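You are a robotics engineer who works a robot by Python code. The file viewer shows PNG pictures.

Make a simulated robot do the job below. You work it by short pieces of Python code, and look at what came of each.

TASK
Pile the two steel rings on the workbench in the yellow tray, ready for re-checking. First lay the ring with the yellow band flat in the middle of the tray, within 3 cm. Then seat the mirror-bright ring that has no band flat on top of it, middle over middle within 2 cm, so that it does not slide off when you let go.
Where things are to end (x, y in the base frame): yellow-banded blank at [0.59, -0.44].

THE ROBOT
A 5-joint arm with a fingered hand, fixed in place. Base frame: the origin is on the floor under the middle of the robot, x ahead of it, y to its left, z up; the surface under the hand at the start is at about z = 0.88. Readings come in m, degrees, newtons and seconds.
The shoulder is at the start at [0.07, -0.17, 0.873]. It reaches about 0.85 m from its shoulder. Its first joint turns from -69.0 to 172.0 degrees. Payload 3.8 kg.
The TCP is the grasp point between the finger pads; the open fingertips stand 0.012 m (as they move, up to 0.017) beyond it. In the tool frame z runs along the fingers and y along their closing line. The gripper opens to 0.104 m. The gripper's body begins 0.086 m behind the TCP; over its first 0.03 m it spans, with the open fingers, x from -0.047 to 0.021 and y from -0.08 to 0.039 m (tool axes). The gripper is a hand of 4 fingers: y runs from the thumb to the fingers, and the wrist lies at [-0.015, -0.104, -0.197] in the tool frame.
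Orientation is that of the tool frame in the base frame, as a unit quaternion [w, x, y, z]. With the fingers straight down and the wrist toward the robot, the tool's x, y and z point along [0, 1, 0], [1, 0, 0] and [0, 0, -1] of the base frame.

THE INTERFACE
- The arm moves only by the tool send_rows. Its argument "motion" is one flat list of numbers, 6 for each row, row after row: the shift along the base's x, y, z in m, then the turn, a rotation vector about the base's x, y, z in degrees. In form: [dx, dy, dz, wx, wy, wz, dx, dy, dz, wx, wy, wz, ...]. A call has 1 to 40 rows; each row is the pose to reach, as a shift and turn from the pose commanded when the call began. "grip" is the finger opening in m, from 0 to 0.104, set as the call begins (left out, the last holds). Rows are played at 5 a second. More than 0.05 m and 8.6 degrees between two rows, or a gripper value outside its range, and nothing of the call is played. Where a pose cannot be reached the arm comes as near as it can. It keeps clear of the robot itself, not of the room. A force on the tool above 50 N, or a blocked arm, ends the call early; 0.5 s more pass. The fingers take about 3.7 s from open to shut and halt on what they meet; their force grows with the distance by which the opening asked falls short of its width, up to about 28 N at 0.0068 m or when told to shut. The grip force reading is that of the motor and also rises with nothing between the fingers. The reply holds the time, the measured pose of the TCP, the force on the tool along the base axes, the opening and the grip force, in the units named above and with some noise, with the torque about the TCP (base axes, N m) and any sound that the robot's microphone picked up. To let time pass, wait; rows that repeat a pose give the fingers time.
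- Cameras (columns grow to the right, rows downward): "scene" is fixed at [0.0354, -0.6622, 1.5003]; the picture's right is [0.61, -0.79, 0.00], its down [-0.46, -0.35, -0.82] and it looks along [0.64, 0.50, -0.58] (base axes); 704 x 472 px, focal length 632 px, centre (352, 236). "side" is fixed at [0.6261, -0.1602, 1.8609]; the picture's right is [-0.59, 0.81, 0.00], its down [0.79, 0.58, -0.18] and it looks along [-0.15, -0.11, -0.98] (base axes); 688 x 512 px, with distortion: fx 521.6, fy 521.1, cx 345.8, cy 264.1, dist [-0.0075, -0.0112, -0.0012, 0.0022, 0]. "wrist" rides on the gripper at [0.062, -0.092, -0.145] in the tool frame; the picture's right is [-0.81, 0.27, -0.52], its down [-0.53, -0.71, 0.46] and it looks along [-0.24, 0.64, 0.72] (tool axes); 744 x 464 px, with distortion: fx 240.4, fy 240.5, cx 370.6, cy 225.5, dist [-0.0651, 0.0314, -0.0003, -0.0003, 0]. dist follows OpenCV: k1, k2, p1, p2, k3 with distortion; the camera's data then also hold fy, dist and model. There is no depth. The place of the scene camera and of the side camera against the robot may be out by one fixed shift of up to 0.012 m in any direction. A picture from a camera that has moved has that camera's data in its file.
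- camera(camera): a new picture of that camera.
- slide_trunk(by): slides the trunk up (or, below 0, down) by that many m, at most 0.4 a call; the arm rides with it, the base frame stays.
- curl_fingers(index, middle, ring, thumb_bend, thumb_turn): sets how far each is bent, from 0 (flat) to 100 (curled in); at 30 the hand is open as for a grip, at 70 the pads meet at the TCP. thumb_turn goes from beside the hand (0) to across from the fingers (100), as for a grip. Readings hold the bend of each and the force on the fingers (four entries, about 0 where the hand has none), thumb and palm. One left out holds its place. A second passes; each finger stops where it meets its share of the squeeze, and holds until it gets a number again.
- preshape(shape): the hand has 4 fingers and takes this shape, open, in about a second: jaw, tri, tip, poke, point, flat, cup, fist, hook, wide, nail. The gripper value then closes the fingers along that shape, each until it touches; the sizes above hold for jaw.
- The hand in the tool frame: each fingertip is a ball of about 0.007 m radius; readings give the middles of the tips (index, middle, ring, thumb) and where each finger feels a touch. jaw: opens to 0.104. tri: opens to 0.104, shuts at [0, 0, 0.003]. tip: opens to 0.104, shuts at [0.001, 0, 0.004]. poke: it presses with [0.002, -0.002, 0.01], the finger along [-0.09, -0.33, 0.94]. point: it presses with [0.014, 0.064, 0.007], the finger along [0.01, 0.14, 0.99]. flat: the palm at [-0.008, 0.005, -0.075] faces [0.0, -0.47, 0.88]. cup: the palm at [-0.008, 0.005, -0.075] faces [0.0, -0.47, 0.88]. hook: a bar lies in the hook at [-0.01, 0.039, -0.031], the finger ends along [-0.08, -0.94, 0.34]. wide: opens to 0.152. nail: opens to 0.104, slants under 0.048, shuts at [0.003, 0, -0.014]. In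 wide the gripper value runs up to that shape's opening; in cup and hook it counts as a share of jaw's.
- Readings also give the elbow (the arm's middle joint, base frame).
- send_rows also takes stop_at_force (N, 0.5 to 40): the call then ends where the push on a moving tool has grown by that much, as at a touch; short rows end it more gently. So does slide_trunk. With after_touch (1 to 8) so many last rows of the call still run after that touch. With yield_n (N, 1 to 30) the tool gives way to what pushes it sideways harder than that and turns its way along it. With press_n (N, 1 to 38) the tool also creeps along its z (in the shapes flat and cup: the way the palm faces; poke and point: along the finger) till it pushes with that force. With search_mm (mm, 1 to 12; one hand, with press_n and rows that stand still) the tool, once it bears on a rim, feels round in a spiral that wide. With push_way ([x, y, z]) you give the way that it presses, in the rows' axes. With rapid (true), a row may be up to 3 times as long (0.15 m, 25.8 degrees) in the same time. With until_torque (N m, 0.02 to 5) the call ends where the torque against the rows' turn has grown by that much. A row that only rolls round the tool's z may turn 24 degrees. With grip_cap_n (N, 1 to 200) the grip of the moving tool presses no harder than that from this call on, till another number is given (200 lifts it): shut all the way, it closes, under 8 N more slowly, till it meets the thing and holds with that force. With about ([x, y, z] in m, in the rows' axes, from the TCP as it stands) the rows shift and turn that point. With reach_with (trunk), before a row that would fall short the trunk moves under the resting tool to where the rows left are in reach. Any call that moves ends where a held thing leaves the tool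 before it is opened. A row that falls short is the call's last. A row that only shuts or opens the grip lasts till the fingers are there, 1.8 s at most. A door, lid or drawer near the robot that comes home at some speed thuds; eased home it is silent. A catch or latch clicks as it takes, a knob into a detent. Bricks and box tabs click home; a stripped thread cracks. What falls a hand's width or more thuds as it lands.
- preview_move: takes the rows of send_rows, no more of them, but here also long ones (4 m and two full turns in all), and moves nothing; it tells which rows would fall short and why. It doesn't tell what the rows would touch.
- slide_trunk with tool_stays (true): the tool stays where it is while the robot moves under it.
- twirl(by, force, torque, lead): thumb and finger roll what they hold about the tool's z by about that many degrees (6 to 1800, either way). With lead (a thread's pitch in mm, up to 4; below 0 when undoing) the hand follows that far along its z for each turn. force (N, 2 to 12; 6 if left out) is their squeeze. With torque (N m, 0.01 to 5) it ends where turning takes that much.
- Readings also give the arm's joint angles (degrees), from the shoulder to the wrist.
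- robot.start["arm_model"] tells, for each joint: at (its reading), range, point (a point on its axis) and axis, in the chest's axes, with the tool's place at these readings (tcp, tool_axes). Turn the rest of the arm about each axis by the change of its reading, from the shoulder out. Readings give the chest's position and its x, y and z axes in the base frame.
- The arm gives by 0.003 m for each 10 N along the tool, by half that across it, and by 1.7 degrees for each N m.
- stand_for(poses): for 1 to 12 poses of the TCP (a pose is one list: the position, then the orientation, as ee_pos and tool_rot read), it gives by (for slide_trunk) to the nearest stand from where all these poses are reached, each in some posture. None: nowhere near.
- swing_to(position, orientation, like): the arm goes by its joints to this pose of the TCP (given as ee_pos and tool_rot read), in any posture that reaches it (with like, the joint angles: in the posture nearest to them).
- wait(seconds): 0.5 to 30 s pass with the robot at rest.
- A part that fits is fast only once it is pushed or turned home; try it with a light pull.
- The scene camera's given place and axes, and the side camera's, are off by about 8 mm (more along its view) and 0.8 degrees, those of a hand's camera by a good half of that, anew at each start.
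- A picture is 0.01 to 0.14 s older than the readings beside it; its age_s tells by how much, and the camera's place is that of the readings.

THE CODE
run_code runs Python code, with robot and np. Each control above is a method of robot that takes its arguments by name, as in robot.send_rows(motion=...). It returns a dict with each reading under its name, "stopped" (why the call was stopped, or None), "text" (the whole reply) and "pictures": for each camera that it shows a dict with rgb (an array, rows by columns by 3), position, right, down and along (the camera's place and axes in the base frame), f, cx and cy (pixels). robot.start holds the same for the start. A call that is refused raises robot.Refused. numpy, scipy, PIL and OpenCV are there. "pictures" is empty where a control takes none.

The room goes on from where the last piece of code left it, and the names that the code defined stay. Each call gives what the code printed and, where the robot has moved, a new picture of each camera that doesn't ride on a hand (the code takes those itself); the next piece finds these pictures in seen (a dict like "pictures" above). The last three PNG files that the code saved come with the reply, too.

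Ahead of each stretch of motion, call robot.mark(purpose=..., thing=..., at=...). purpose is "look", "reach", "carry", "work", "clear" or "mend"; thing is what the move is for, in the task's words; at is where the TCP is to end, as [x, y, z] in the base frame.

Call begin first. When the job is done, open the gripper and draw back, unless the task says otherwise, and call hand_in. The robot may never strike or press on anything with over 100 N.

Request:
begin()

```text
The code runs in /workdir/runs/start0.
time: 0.0
ee_pos: [0.5894, -0.101, 1.1358]
tool_rot: [0.001, 0.707, 0.707, 0.0]
wrist_force: [0.7, 0.0, 0.3]
wrist_torque: [0.0, 0.03, 0.02]
grip_width: 0.1037
grip_force: 0.1
shape: jaw
bend: [30.0, 30.0, 30.0, 30.0, 97.0]
finger forces: [0.0, 0.0, 0.0, 0.0, 0.0, 0.0]
fingertips: [[0.0054, 0.0583, 0.0031], [-0.0109, 0.0592, 0.0033], [-0.028, 0.0588, 0.0003], [0.0005, -0.0587, 0.0025]]
joint angles: [126.9, -5.0, 0.0, 24.2, 0.0, -114.1, 5.0]
elbow: [0.3232, -0.1407, 1.101]
trunk travel left (down, up): [-0.325, 0.615]
chest position: [0.0007, -0.0, 0.8722]
chest axes: [[1.0, -0.0002, -0.0001], [0.0002, 1.0, 0.0001], [0.0001, -0.0001, 1.0]]
at 0 s; pictures: scene, side
```

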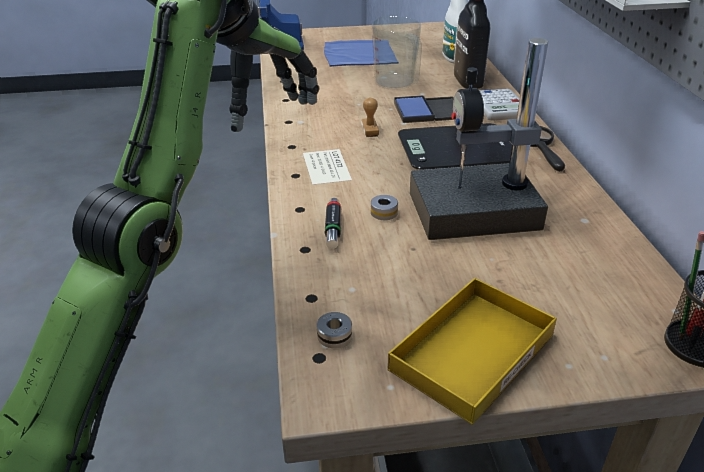

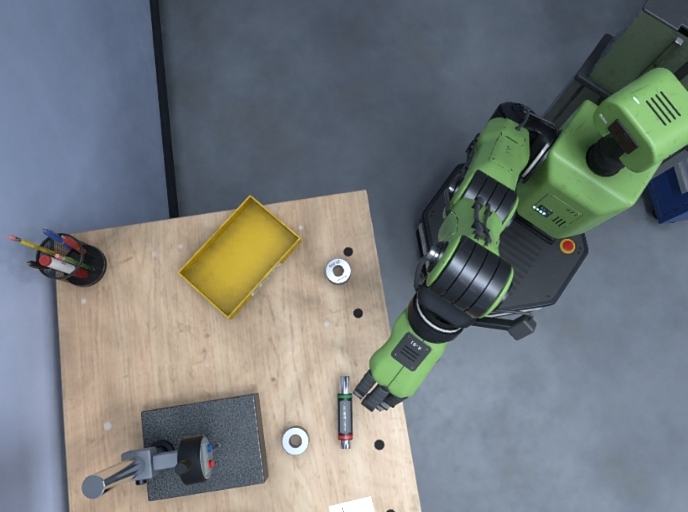

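```python
import json, cv2
from PIL import Image
s=robot.start
for k,v in s.items():
    if k=='pictures':
        for c,p in v.items():
            print(c,{a:(b if a!='rgb' else b.shape) for a,b in p.items()})
    else: print(k,v)
w=robot.camera(camera='wrist')
print(w['text'])
pw=w['pictures']['wrist']
print({a:(b if a!='rgb' else b.shape) for a,b in pw.items()})
Image.fromarray(pw['rgb']).resize((1488,928),Image.LANCZOS).save('w0.png')
def crop(p,c,r,sc=8):
    im=Image.fromarray(p['rgb'])
    return im.crop((c[0]-r,c[1]-r,c[0]+r,c[1]+r)).resize((2*r*sc,2*r*sc),Image.BICUBIC)
P=s['pictures']
ims=[crop(P['scene'],(384,207),30),crop(P['scene'],(335,328),30),crop(P['side'],(295,440),30),crop(P['side'],(338,271),30)]
o=Image.new('RGB',(960,960))
for i,m in enumerate(ims): o.paste(m,((i%2)*480,(i//2)*480))
o.save('c0.png')
```

```text
stopped None
text time: 0.0
ee_pos: [0.5894, -0.101, 1.1358]
tool_rot: [0.001, 0.707, 0.707, 0.0]
wrist_force: [0.7, 0.0, 0.3]
wrist_torque: [0.0, 0.03, 0.02]
grip_width: 0.1037
grip_force: 0.1
shape: jaw
bend: [30.0, 30.0, 30.0, 30.0, 97.0]
finger forces: [0.0, 0.0, 0.0, 0.0, 0.0, 0.0]
fingertips: [[0.0054, 0.0583, 0.0031], [-0.0109, 0.0592, 0.0033], [-0.028, 0.0588, 0.0003], [0.0005, -0.0587, 0.0025]]
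joint angles: [126.9, -5.0, 0.0, 24.2, 0.0, -114.1, 5.0]
elbow: [0.3232, -0.1407, 1.101]
trunk travel left (down, up): [-0.325, 0.615]
chest position: [0.0007, -0.0, 0.8722]
chest axes: [[1.0, -0.0002, -0.0001], [0.0002, 1.0, 0.0001], [0.0001, -0.0001, 1.0]]
time 0.0
ee_pos [0.5894, -0.101, 1.1358]
tool_rot [0.001, 0.707, 0.707, 0.0]
wrist_force [0.7, 0.0, 0.3]
wrist_torque [0.0, 0.03, 0.02]
grip_width 0.1037
grip_force 0.1
shape jaw
bend [30.0, 30.0, 30.0, 30.0, 97.0]
finger forces [0.0, 0.0, 0.0, 0.0, 0.0, 0.0]
fingertips [[0.0054, 0.0583, 0.0031], [-0.0109, 0.0592, 0.0033], [-0.028, 0.0588, 0.0003], [0.0005, -0.0587, 0.0025]]
joint angles [126.9, -5.0, 0.0, 24.2, 0.0, -114.1, 5.0]
elbow [0.3232, -0.1407, 1.101]
trunk travel left (down, up) [-0.325, 0.615]
chest position [0.0007, -0.0, 0.8722]
chest axes [[1.0, -0.0002, -0.0001], [0.0002, 1.0, 0.0001], [0.0001, -0.0001, 1.0]]
scene {'position': array([ 0.0354, -0.6622,  1.5003]), 'right': array([ 0.6135, -0.7897,  0.    ]), 'down': array([-0.4568, -0.3549, -0.8157]), 'along': array([ 0.6441,  0.5005, -0.5785]), 'f': 632.2, 'cx': 352.0, 'cy': 236.0, 'age_s': 0.05, 'rgb': (472, 704, 3)}
wrist {'position': array([ 0.4982, -0.0376,  1.2816]), 'right': array([ 0.2745, -0.8105,  0.5173]), 'down': array([-0.7133, -0.5325, -0.4558]), 'along': array([ 0.6449, -0.2439, -0.7243]), 'f': 240.4, 'cx': 370.6, 'cy': 225.5, 'fy': 240.5, 'dist': array([-0.0651,  0.0314, -0.0003, -0.0003,  0.    ]), 'model': 'radial', 'age_s': 0.044, 'rgb': (464, 744, 3)}
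side {'position': array([ 0.6261, -0.1602,  1.8609]), 'right': array([-0.5927,  0.8055,  0.    ]), 'down': array([ 0.7918,  0.5826, -0.1835]), 'along': array([-0.1478, -0.1088, -0.983 ]), 'f': 521.6, 'cx': 345.8, 'cy': 264.1, 'fy': 521.1, 'dist': array([-0.0075, -0.0112, -0.0012,  0.0022,  0.    ]), 'model': 'radial', 'age_s': 0.068, 'rgb': (512, 688, 3)}
arm_model {'at': [126.9, -5.02, 0.0, 24.16, 0.0, -114.06, 5.03], 'range': [[-66.0, 170.0], [-23.0, 147.0], [0.0, 0.0], [2.0, 144.0], [0.0, 0.0], [-115.0, 115.0], [-172.0, 172.0]], 'point': [[0.07, -0.1003, 0.0001], [0.07, -0.1695, 0.0001], [0.1511, -0.1606, 0.061], [0.3226, -0.1398, 0.2269], [0.3922, -0.1315, 0.2917], [0.4849, -0.1161, 0.4599], [0.518, -0.116, 0.416]], 'axis': [[0.0, -1.0, 0.0001], [0.6004, -0.0001, -0.7997], [0.0, 0.0, 0.0], [0.07, -0.9962, 0.0526], [0.0, 0.0, 0.0], [0.07, -0.9962, 0.0526], [0.6018, 0.0001, -0.7986]], 'slides': [False, False, False, False, False, False, False], 'tcp': [0.5894, -0.101, 0.2627], 'tool_axes': [[0.0, 1.0, 0.0001], [1.0, 0.0, 0.0], [0.0, 0.0001, -1.0]]}
taken
{'position': array([ 0.4982, -0.0376,  1.2816]), 'right': array([ 0.2745, -0.8105,  0.5173]), 'down': array([-0.7133, -0.5325, -0.4558]), 'along': array([ 0.6449, -0.2439, -0.7243]), 'f': 240.4, 'cx': 370.6, 'cy': 225.5, 'fy': 240.5, 'dist': array([-0.0651,  0.0314, -0.0003, -0.0003,  0.    ]), 'model': 'radial', 'age_s': 0.044, 'rgb': (464, 744, 3)}
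at 0 s; pictures: w0.png, c0.png
```

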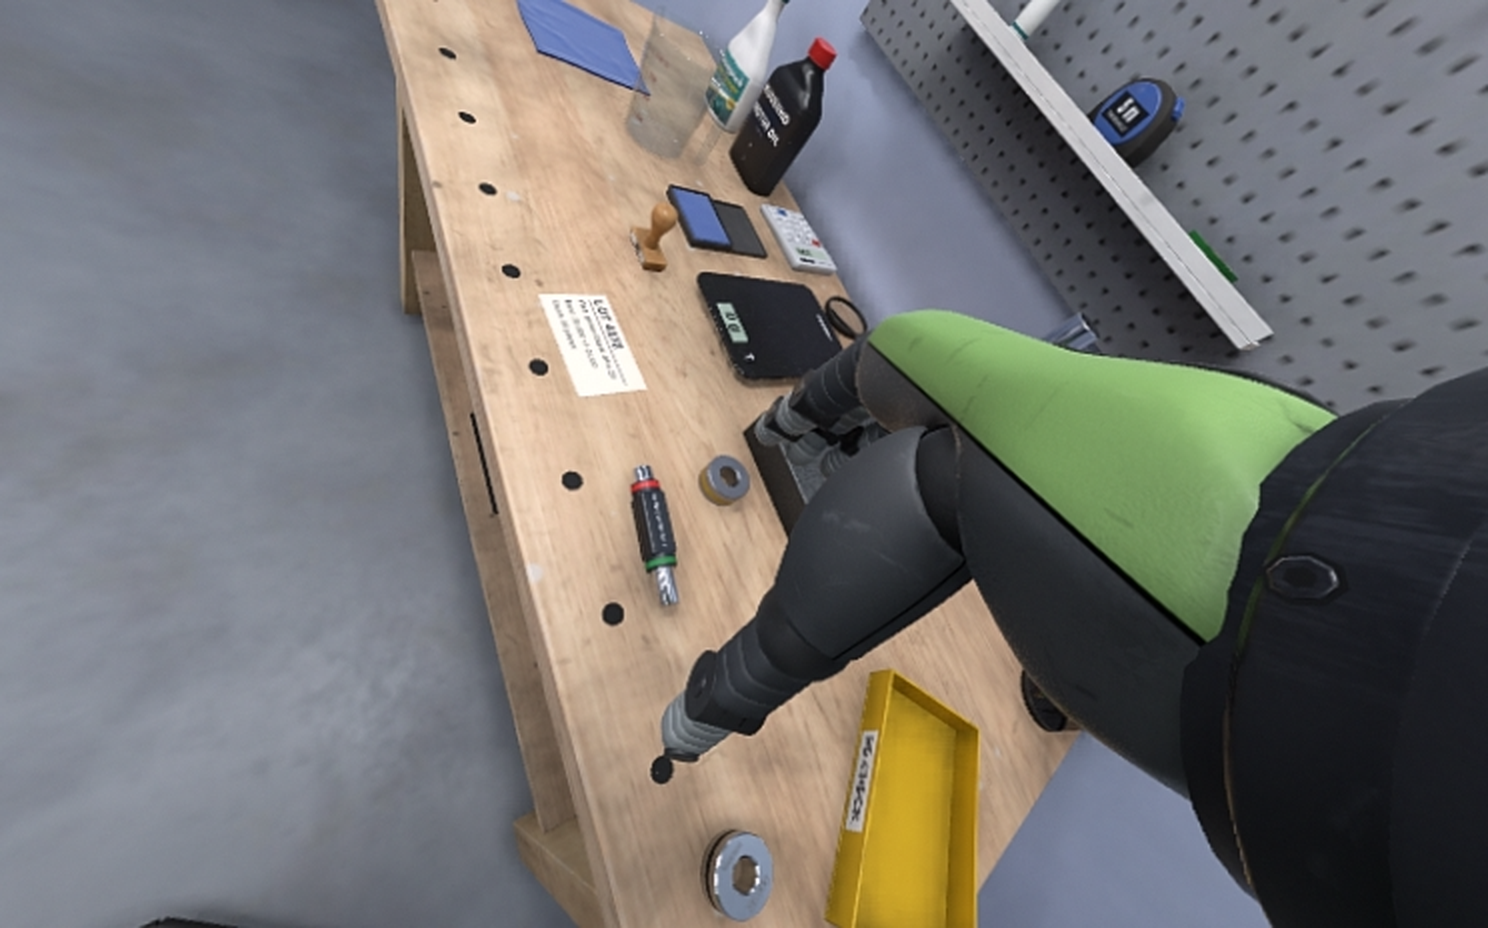

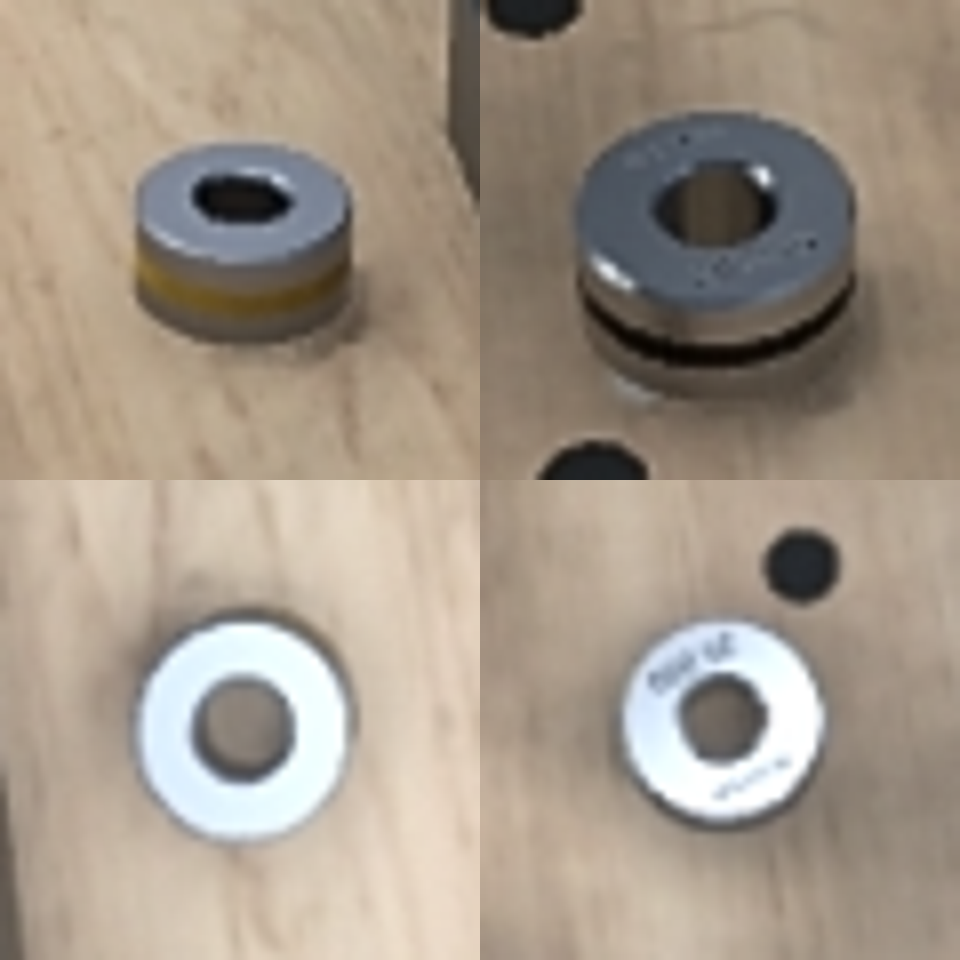

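```python
def K_(p): return np.array([[p['f'],0,p['cx']],[0,p.get('fy',p['f']),p['cy']],[0,0,1.]])
def R_(p): return np.array([p['right'],p['down'],p['along']]).T
def ray(p,uv):
    d=p.get('dist',np.zeros(5))
    n=cv2.undistortPointsIter(np.array([[uv]],float),K_(p),np.array(d,float),None,None,(3,100,1e-9))[0,0]
    v=R_(p)@np.array([n[0],n[1],1]); return np.array(p['position']),v/np.linalg.norm(v)
def onz(p,uv,z):
    o,v=ray(p,uv); return o+v*(z-o[2])/v[2]
def proj(p,X):
    X=np.atleast_2d(X).astype(float); c=(X-p['position'])@R_(p)
    return cv2.projectPoints(c,np.zeros(3),np.zeros(3),K_(p),np.array(p.get('dist',np.zeros(5)),float))[0][:,0]
def tri(obs):
    A=np.zeros((3,3));b=np.zeros(3);rs=[ray(p,uv) for p,uv in obs]
    for o,v in rs:
        M=np.eye(3)-np.outer(v,v);A+=M;b+=M@o
    X=np.linalg.solve(A,b)
    return X,[np.linalg.norm(np.cross(X-o,v)) for o,v in rs]
np.set_printoptions(precision=4,suppress=True)
sc,sd=P['scene'],P['side']
feat={'A':[(384.5,202.1),(295.5,441.25),(728/2,477/2)],'B':[(334.5,324.1),(338.25,270.9),(744/2,875/2)],
'h0':[(319.5,358.5),(348.3,251.8),None],'h1':[(311.5,298.5),(358,313.5),(661/2,770/2)],'h2':[(305,250),None,(613/2,613/2)],'h3':[(300,210),(379.5,445),(572/2,481/2)],
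'h4':[(295.5,176),None,(539/2,367/2)],'h5':[(292,147),None,(511/2,271/2)]}
for k,(a,b,c) in feat.items():
    obs=[(p,u) for p,u in zip((sc,sd,pw),(a,b,c)) if u is not None]
    print(k,*tri(obs))
    z=0.9 if k in 'AB' else 0.88
    print('   ',[onz(p,u,z)[:2] for p,u in obs])
Image.fromarray(sc['rgb']).resize((1408,944),Image.LANCZOS).save('sc.png')
Image.fromarray(sd['rgb']).resize((1376,1024),Image.LANCZOS).save('sd.png')
```

```text
A [ 0.7826 -0.1517  0.9273] [np.float64(0.002204367731097989), np.float64(0.004287749530145186), np.float64(0.005897812514854864)]
    [array([ 0.8213, -0.1246]), array([ 0.7911, -0.1494]), array([ 0.7976, -0.1628])]
B [ 0.5013 -0.2684  0.9252] [np.float64(0.002327447523600538), np.float64(0.0026207193046510623), np.float64(0.004253486211032217)]
    [array([ 0.5241, -0.2521]), array([ 0.5004, -0.2703]), array([ 0.4969, -0.2842])]
h0 [ 0.4608 -0.2774  0.9015] [np.float64(0.0010612082561033912), np.float64(0.001061208256103476)]
    [array([ 0.4767, -0.2644]), array([ 0.4564, -0.2792])]
h1 [ 0.5404 -0.1947  0.9035] [np.float64(0.0015727570836678428), np.float64(0.003129339237112386), np.float64(0.004184156879453574)]
    [array([ 0.5621, -0.1766]), array([ 0.5412, -0.1942]), array([ 0.5386, -0.2049])]
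h2 [ 0.6194 -0.114   0.9073] [np.float64(0.0007932701395858937), np.float64(0.0007932701395858929)]
    [array([ 0.6472, -0.0889]), array([ 0.6274, -0.1191])]
h3 [ 0.7047 -0.0297  0.904 ] [np.float64(0.0015262309066582395), np.float64(0.004182200920196465), np.float64(0.005071315017439503)]
    [array([ 0.7325, -0.002 ]), array([ 0.7099, -0.0236]), array([ 0.7138, -0.0333])]
h4 [0.7762 0.0456 0.9139] [np.float64(0.0003459869544462091), np.float64(0.00034598695444621483)]
    [array([0.8185, 0.0864]), array([0.8023, 0.0531])]
h5 [0.8523 0.1232 0.9181] [np.float64(0.0003227032762148428), np.float64(0.00032270327621468326)]
    [array([0.9052, 0.1745]), array([0.8899, 0.14  ])]
at 0 s; pictures: sc.png, sd.png
```

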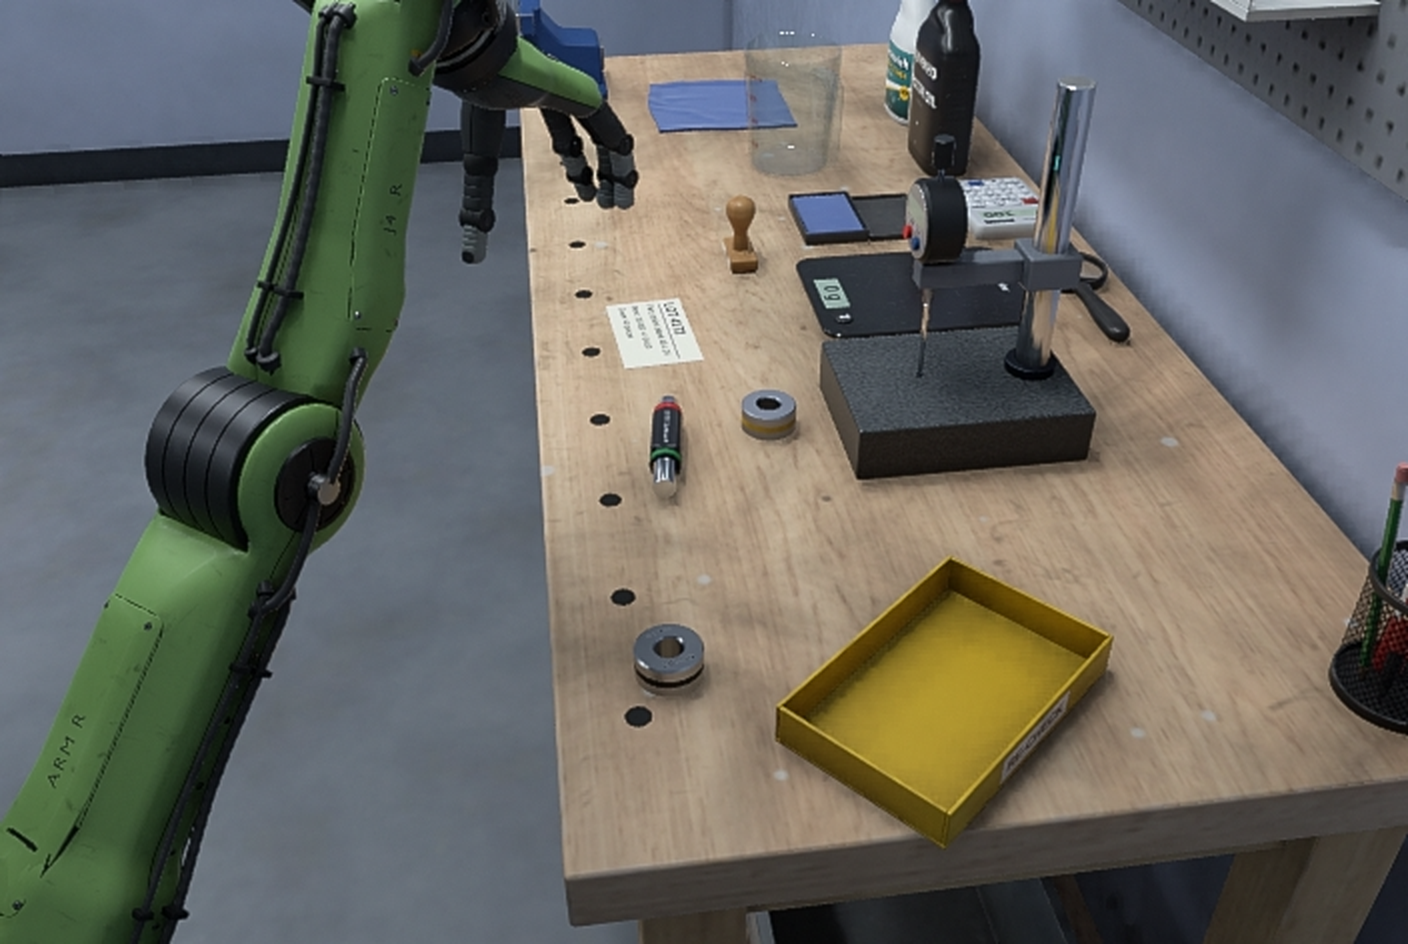

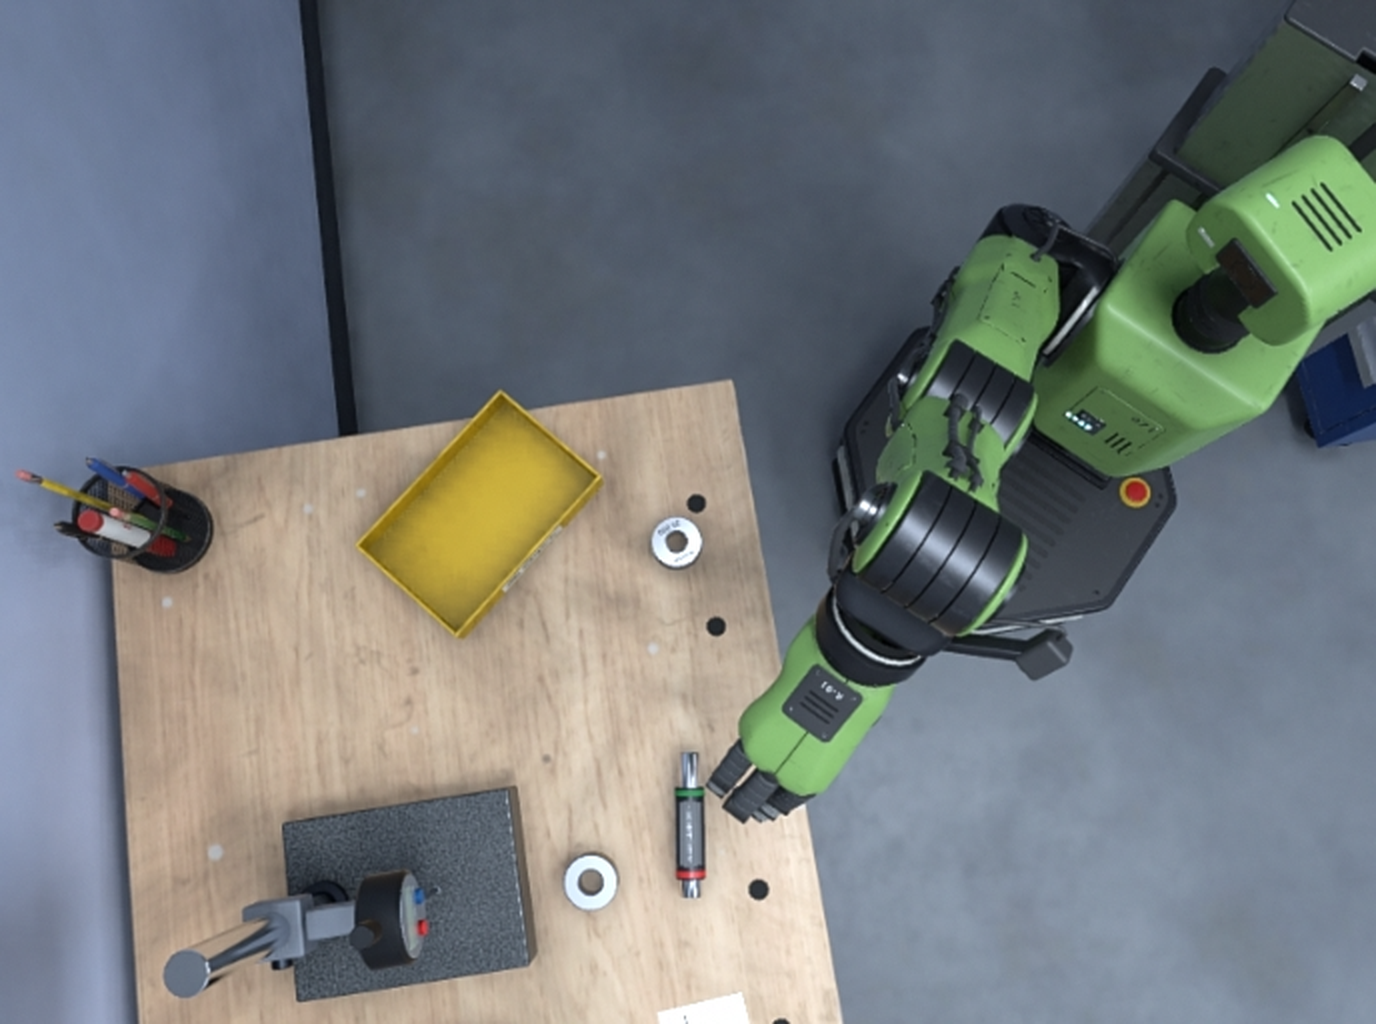

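```python
from PIL import ImageDraw
def avg(cam,n=6):
    ps=[robot.camera(camera=cam)['pictures'][cam] for _ in range(n)]
    p=dict(ps[-1]); p['rgb']=np.mean([q['rgb'].astype(float) for q in ps],0).round().astype(np.uint8); return p
def zoom(p,box,sc=6,pts=None,step=10):
    im=Image.fromarray(p['rgb']).crop(box).resize(((box[2]-box[0])*sc,(box[3]-box[1])*sc),Image.BICUBIC)
    d=ImageDraw.Draw(im)
    for x in range(-(-box[0]//step)*step,box[2],step):
        d.line([((x-box[0])*sc,0),((x-box[0])*sc,6)],fill='red'); d.text(((x-box[0])*sc+2,6),str(x),fill='red')
    for y in range(-(-box[1]//step)*step,box[3],step):
        d.line([(0,(y-box[1])*sc),(6,(y-box[1])*sc)],fill='red'); d.text((8,(y-box[1])*sc-4),str(y),fill='red')
    if pts is not None:
        for u,v in pts:
            x,y=(u-box[0])*sc,(v-box[1])*sc; d.ellipse([x-2,y-2,x+2,y+2],fill='red')
    return im
from scipy.spatial.transform import Rotation as Rot
def Rq(q): return Rot.from_quat([q[1],q[2],q[3],q[0]])
def tipsW(r): return np.array(r['ee_pos'])+Rq(r['tool_rot']).apply(np.array(r['fingertips']))
T=tipsW(s); print(T)
for p in (sc,sd,pw): print(proj(p,T))
zoom(sc,(210,40,340,150),8,proj(sc,T)).save('a.png')
zoom(sd,(330,340,440,430),8,proj(sd,T)).save('b.png')
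zoom(pw,(300,180,460,400),5,proj(pw,T)).save('c.png')
```

```text
[[ 0.6477 -0.0956  1.1328]
 [ 0.6486 -0.1119  1.1326]
 [ 0.6482 -0.129   1.1356]
 [ 0.5307 -0.1005  1.1332]]
[[301.0368 107.5161]
 [310.2158 110.3779]
 [319.3119 111.5995]
 [243.2999 137.8291]]
[[374.8566 403.0277]
 [364.7076 396.2392]
 [354.7434 388.4586]
 [421.3359 330.9531]]
[[382.7777 216.7793]
 [396.9103 225.7127]
 [413.01   234.2651]
 [342.8865 353.6002]]
at 0 s; pictures: a.png, b.png, c.png
```

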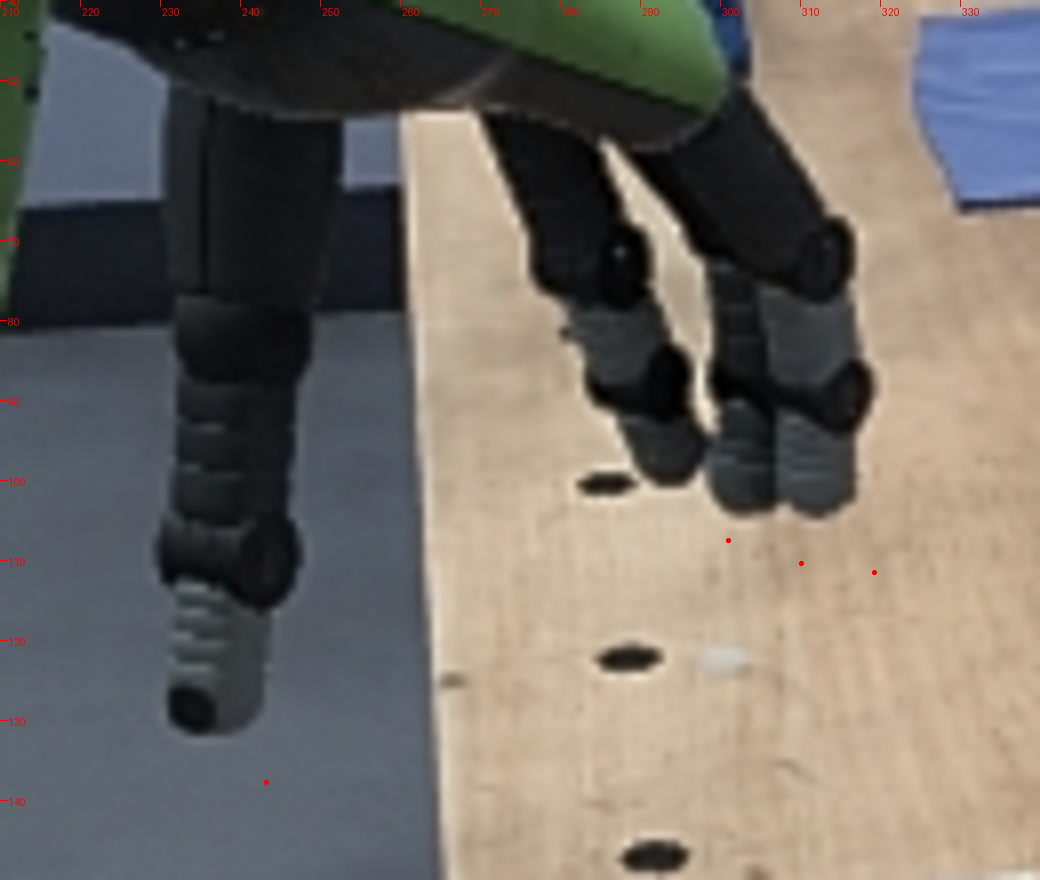

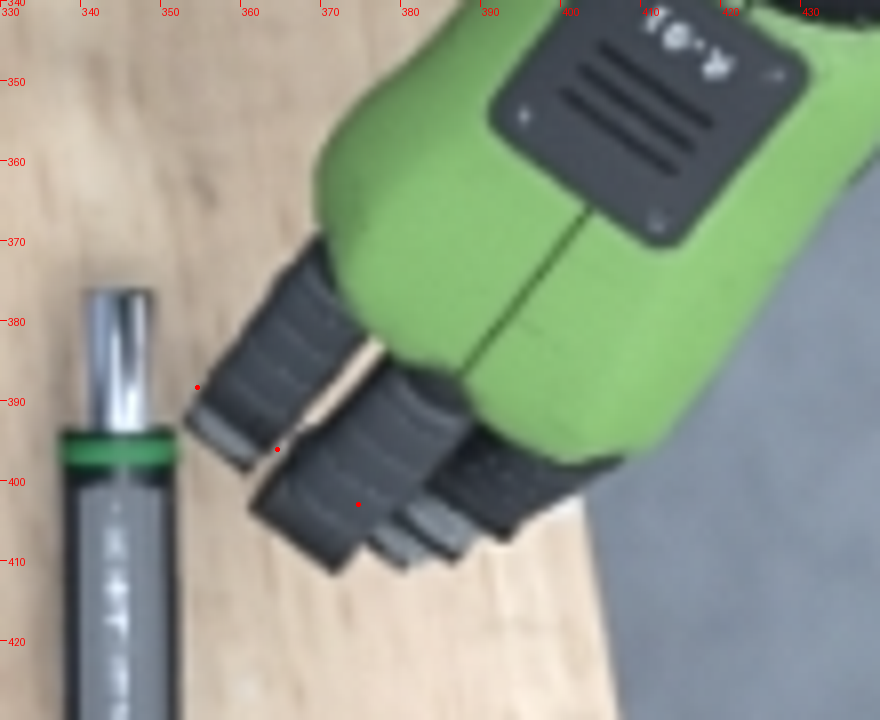

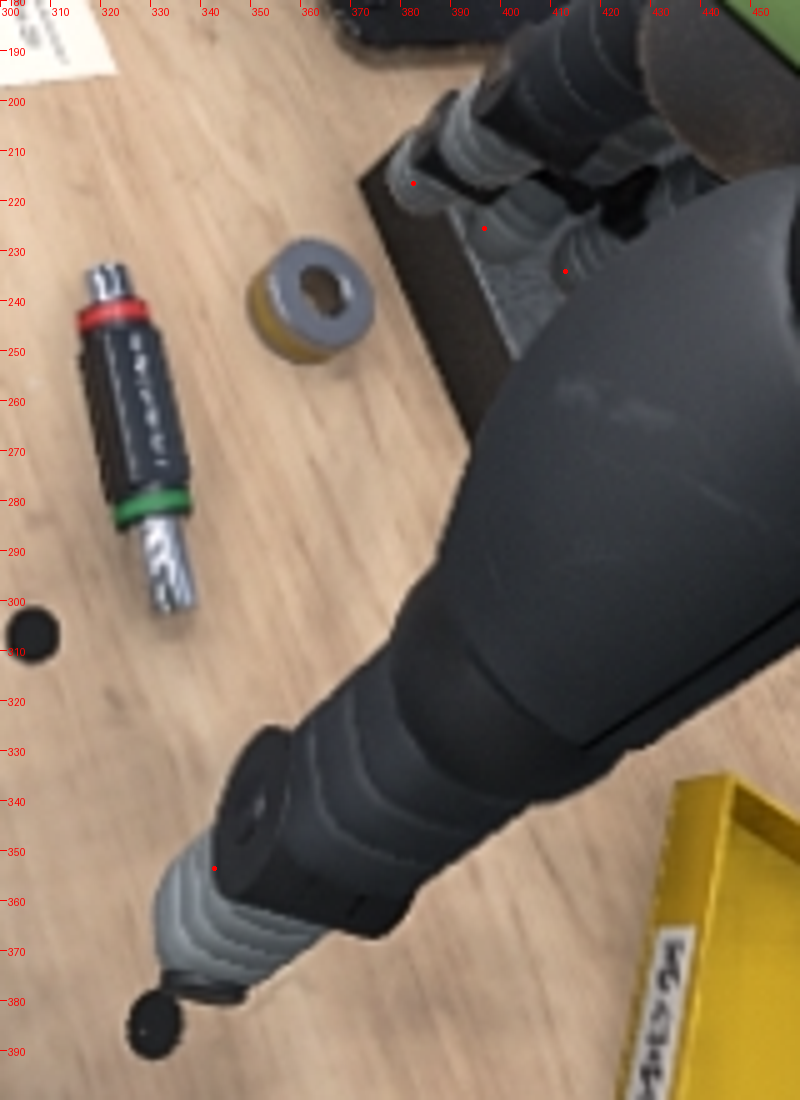

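```python
sc=avg('scene');sd=avg('side');pw=avg('wrist')
def blob(p,uv,r=9,dark=True):
    g=p['rgb'].astype(float)
    g=g.mean(2) if dark else g[...,2]-0.6*g[...,0]
    u,v=int(uv[0]),int(uv[1]); sub=g[v-r:v+r+1,u-r:u+r+1]
    bg=np.median(np.r_[sub[0],sub[-1],sub[:,0],sub[:,-1]]); fg=g[v-1:v+2,u-1:u+2].min() if dark else g[v-1:v+2,u-1:u+2].max()
    w=np.clip(((sub-bg)/(fg-bg)-0.3)/0.4,0,1)
    from scipy import ndimage as ni
    l,_=ni.label(w>0); w=w*(l==l[r,r])
    yy,xx=np.mgrid[-r:r+1,-r:r+1]
    return (round(u+.5+(w*xx).sum()/w.sum(),2),round(v+.5+(w*yy).sum()/w.sum(),2))
for k,v in feat.items():
    if k[0]=='h': print(k,[None if u is None else tuple(map(float,blob(p,u))) for p,u in zip((sc,sd,pw),v)])
zoom(sc,(380,265,570,430),6).save('a.png')
zoom(sd,(170,185,380,330),6).save('b.png')
zoom(pw,(330,320,520,464),6).save('c.png')
```

```text
h0 [(319.3, 358.28), (348.27, 251.84), None]
h1 [(311.64, 298.7), (358.16, 313.24), (332.02, 383.74)]
h2 [(305.33, 250.08), None, (306.59, 307.09)]
h3 [(300.07, 209.86), (379.34, 444.89), (286.1, 240.42)]
h4 [(295.74, 176.05), None, (269.44, 183.71)]
h5 [(291.93, 147.15), None, (255.6, 135.6)]
at 0 s; pictures: a.png, b.png, c.png
```

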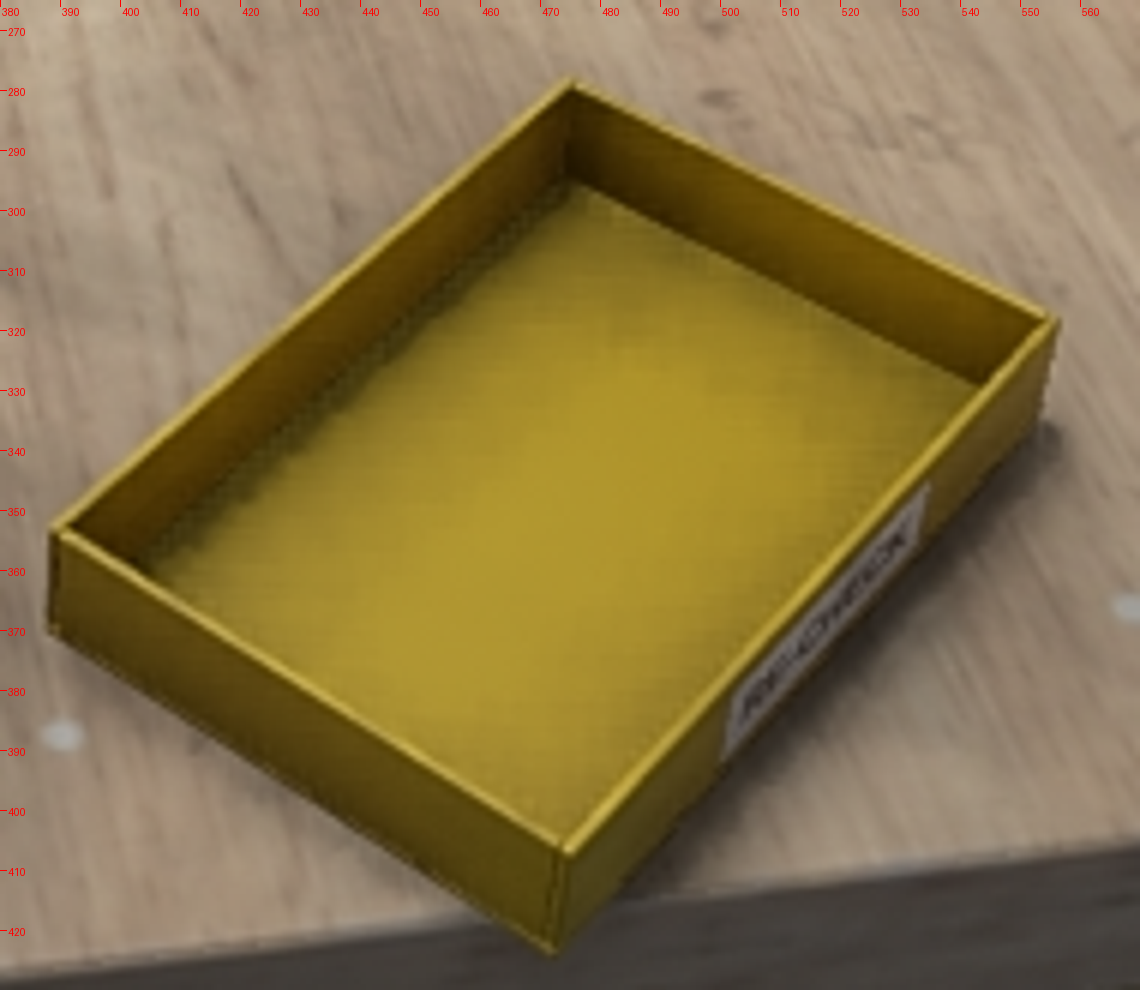

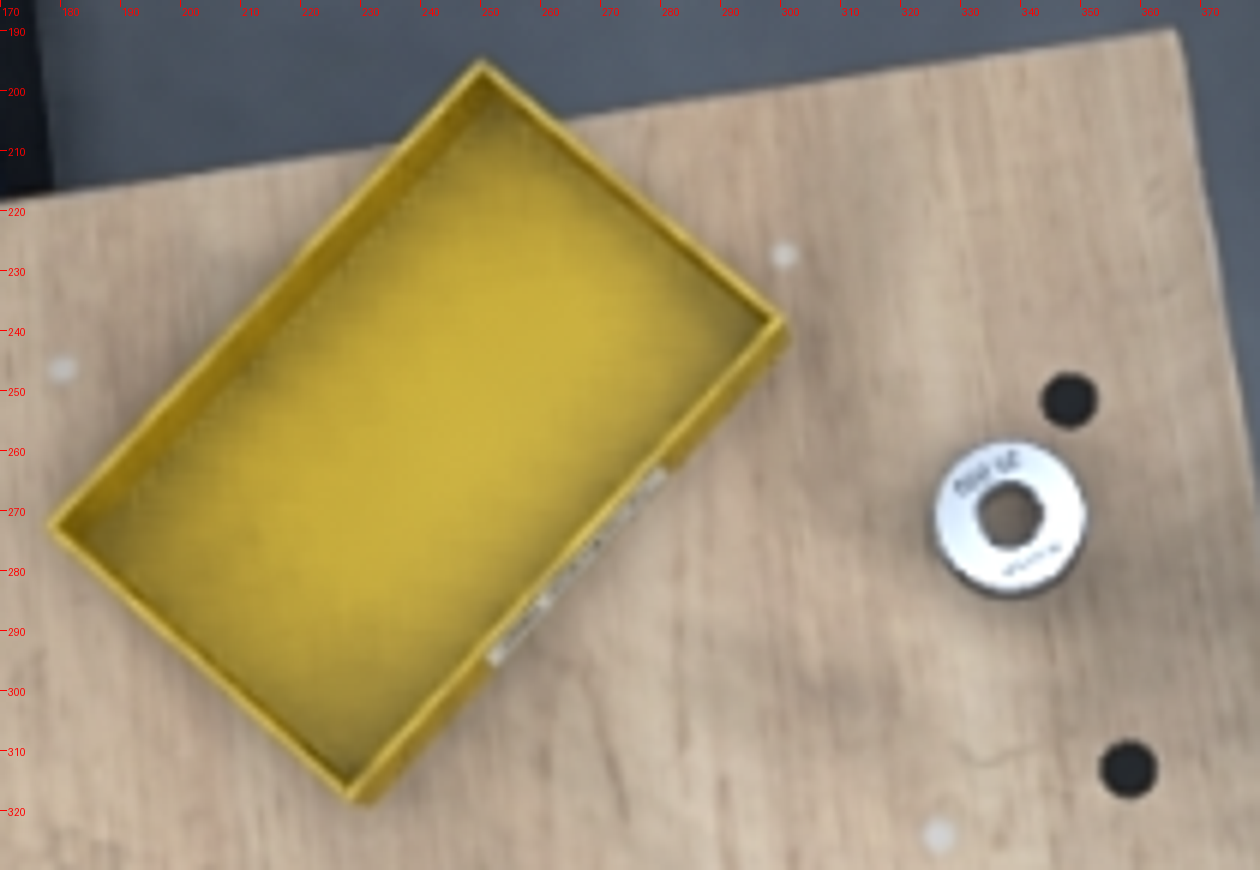

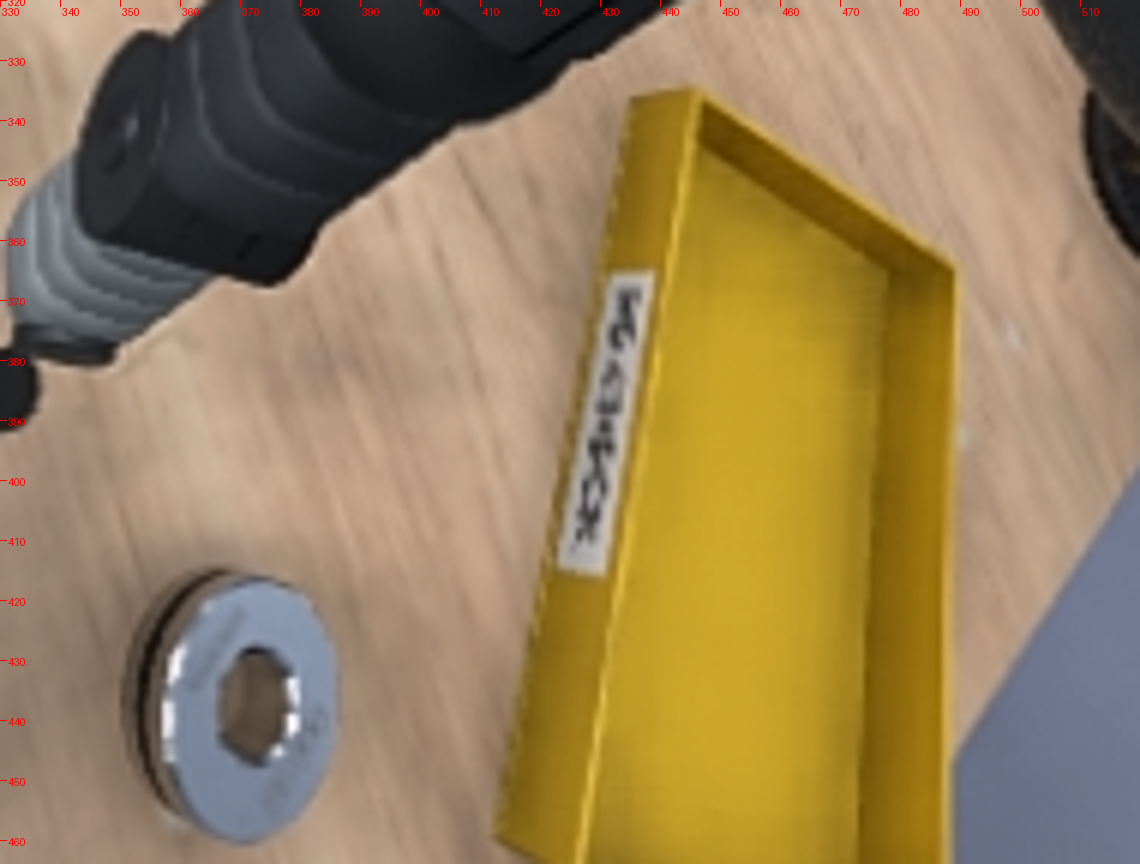

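```python
zoom(sc,(290,135,560,260),5).save('a2.png')
zoom(sd,(130,360,400,512),5).save('b2.png')
zoom(pw,(255,130,420,320),6).save('c2.png')
```

```text
at 0 s; pictures: a2.png, b2.png, c2.png
```

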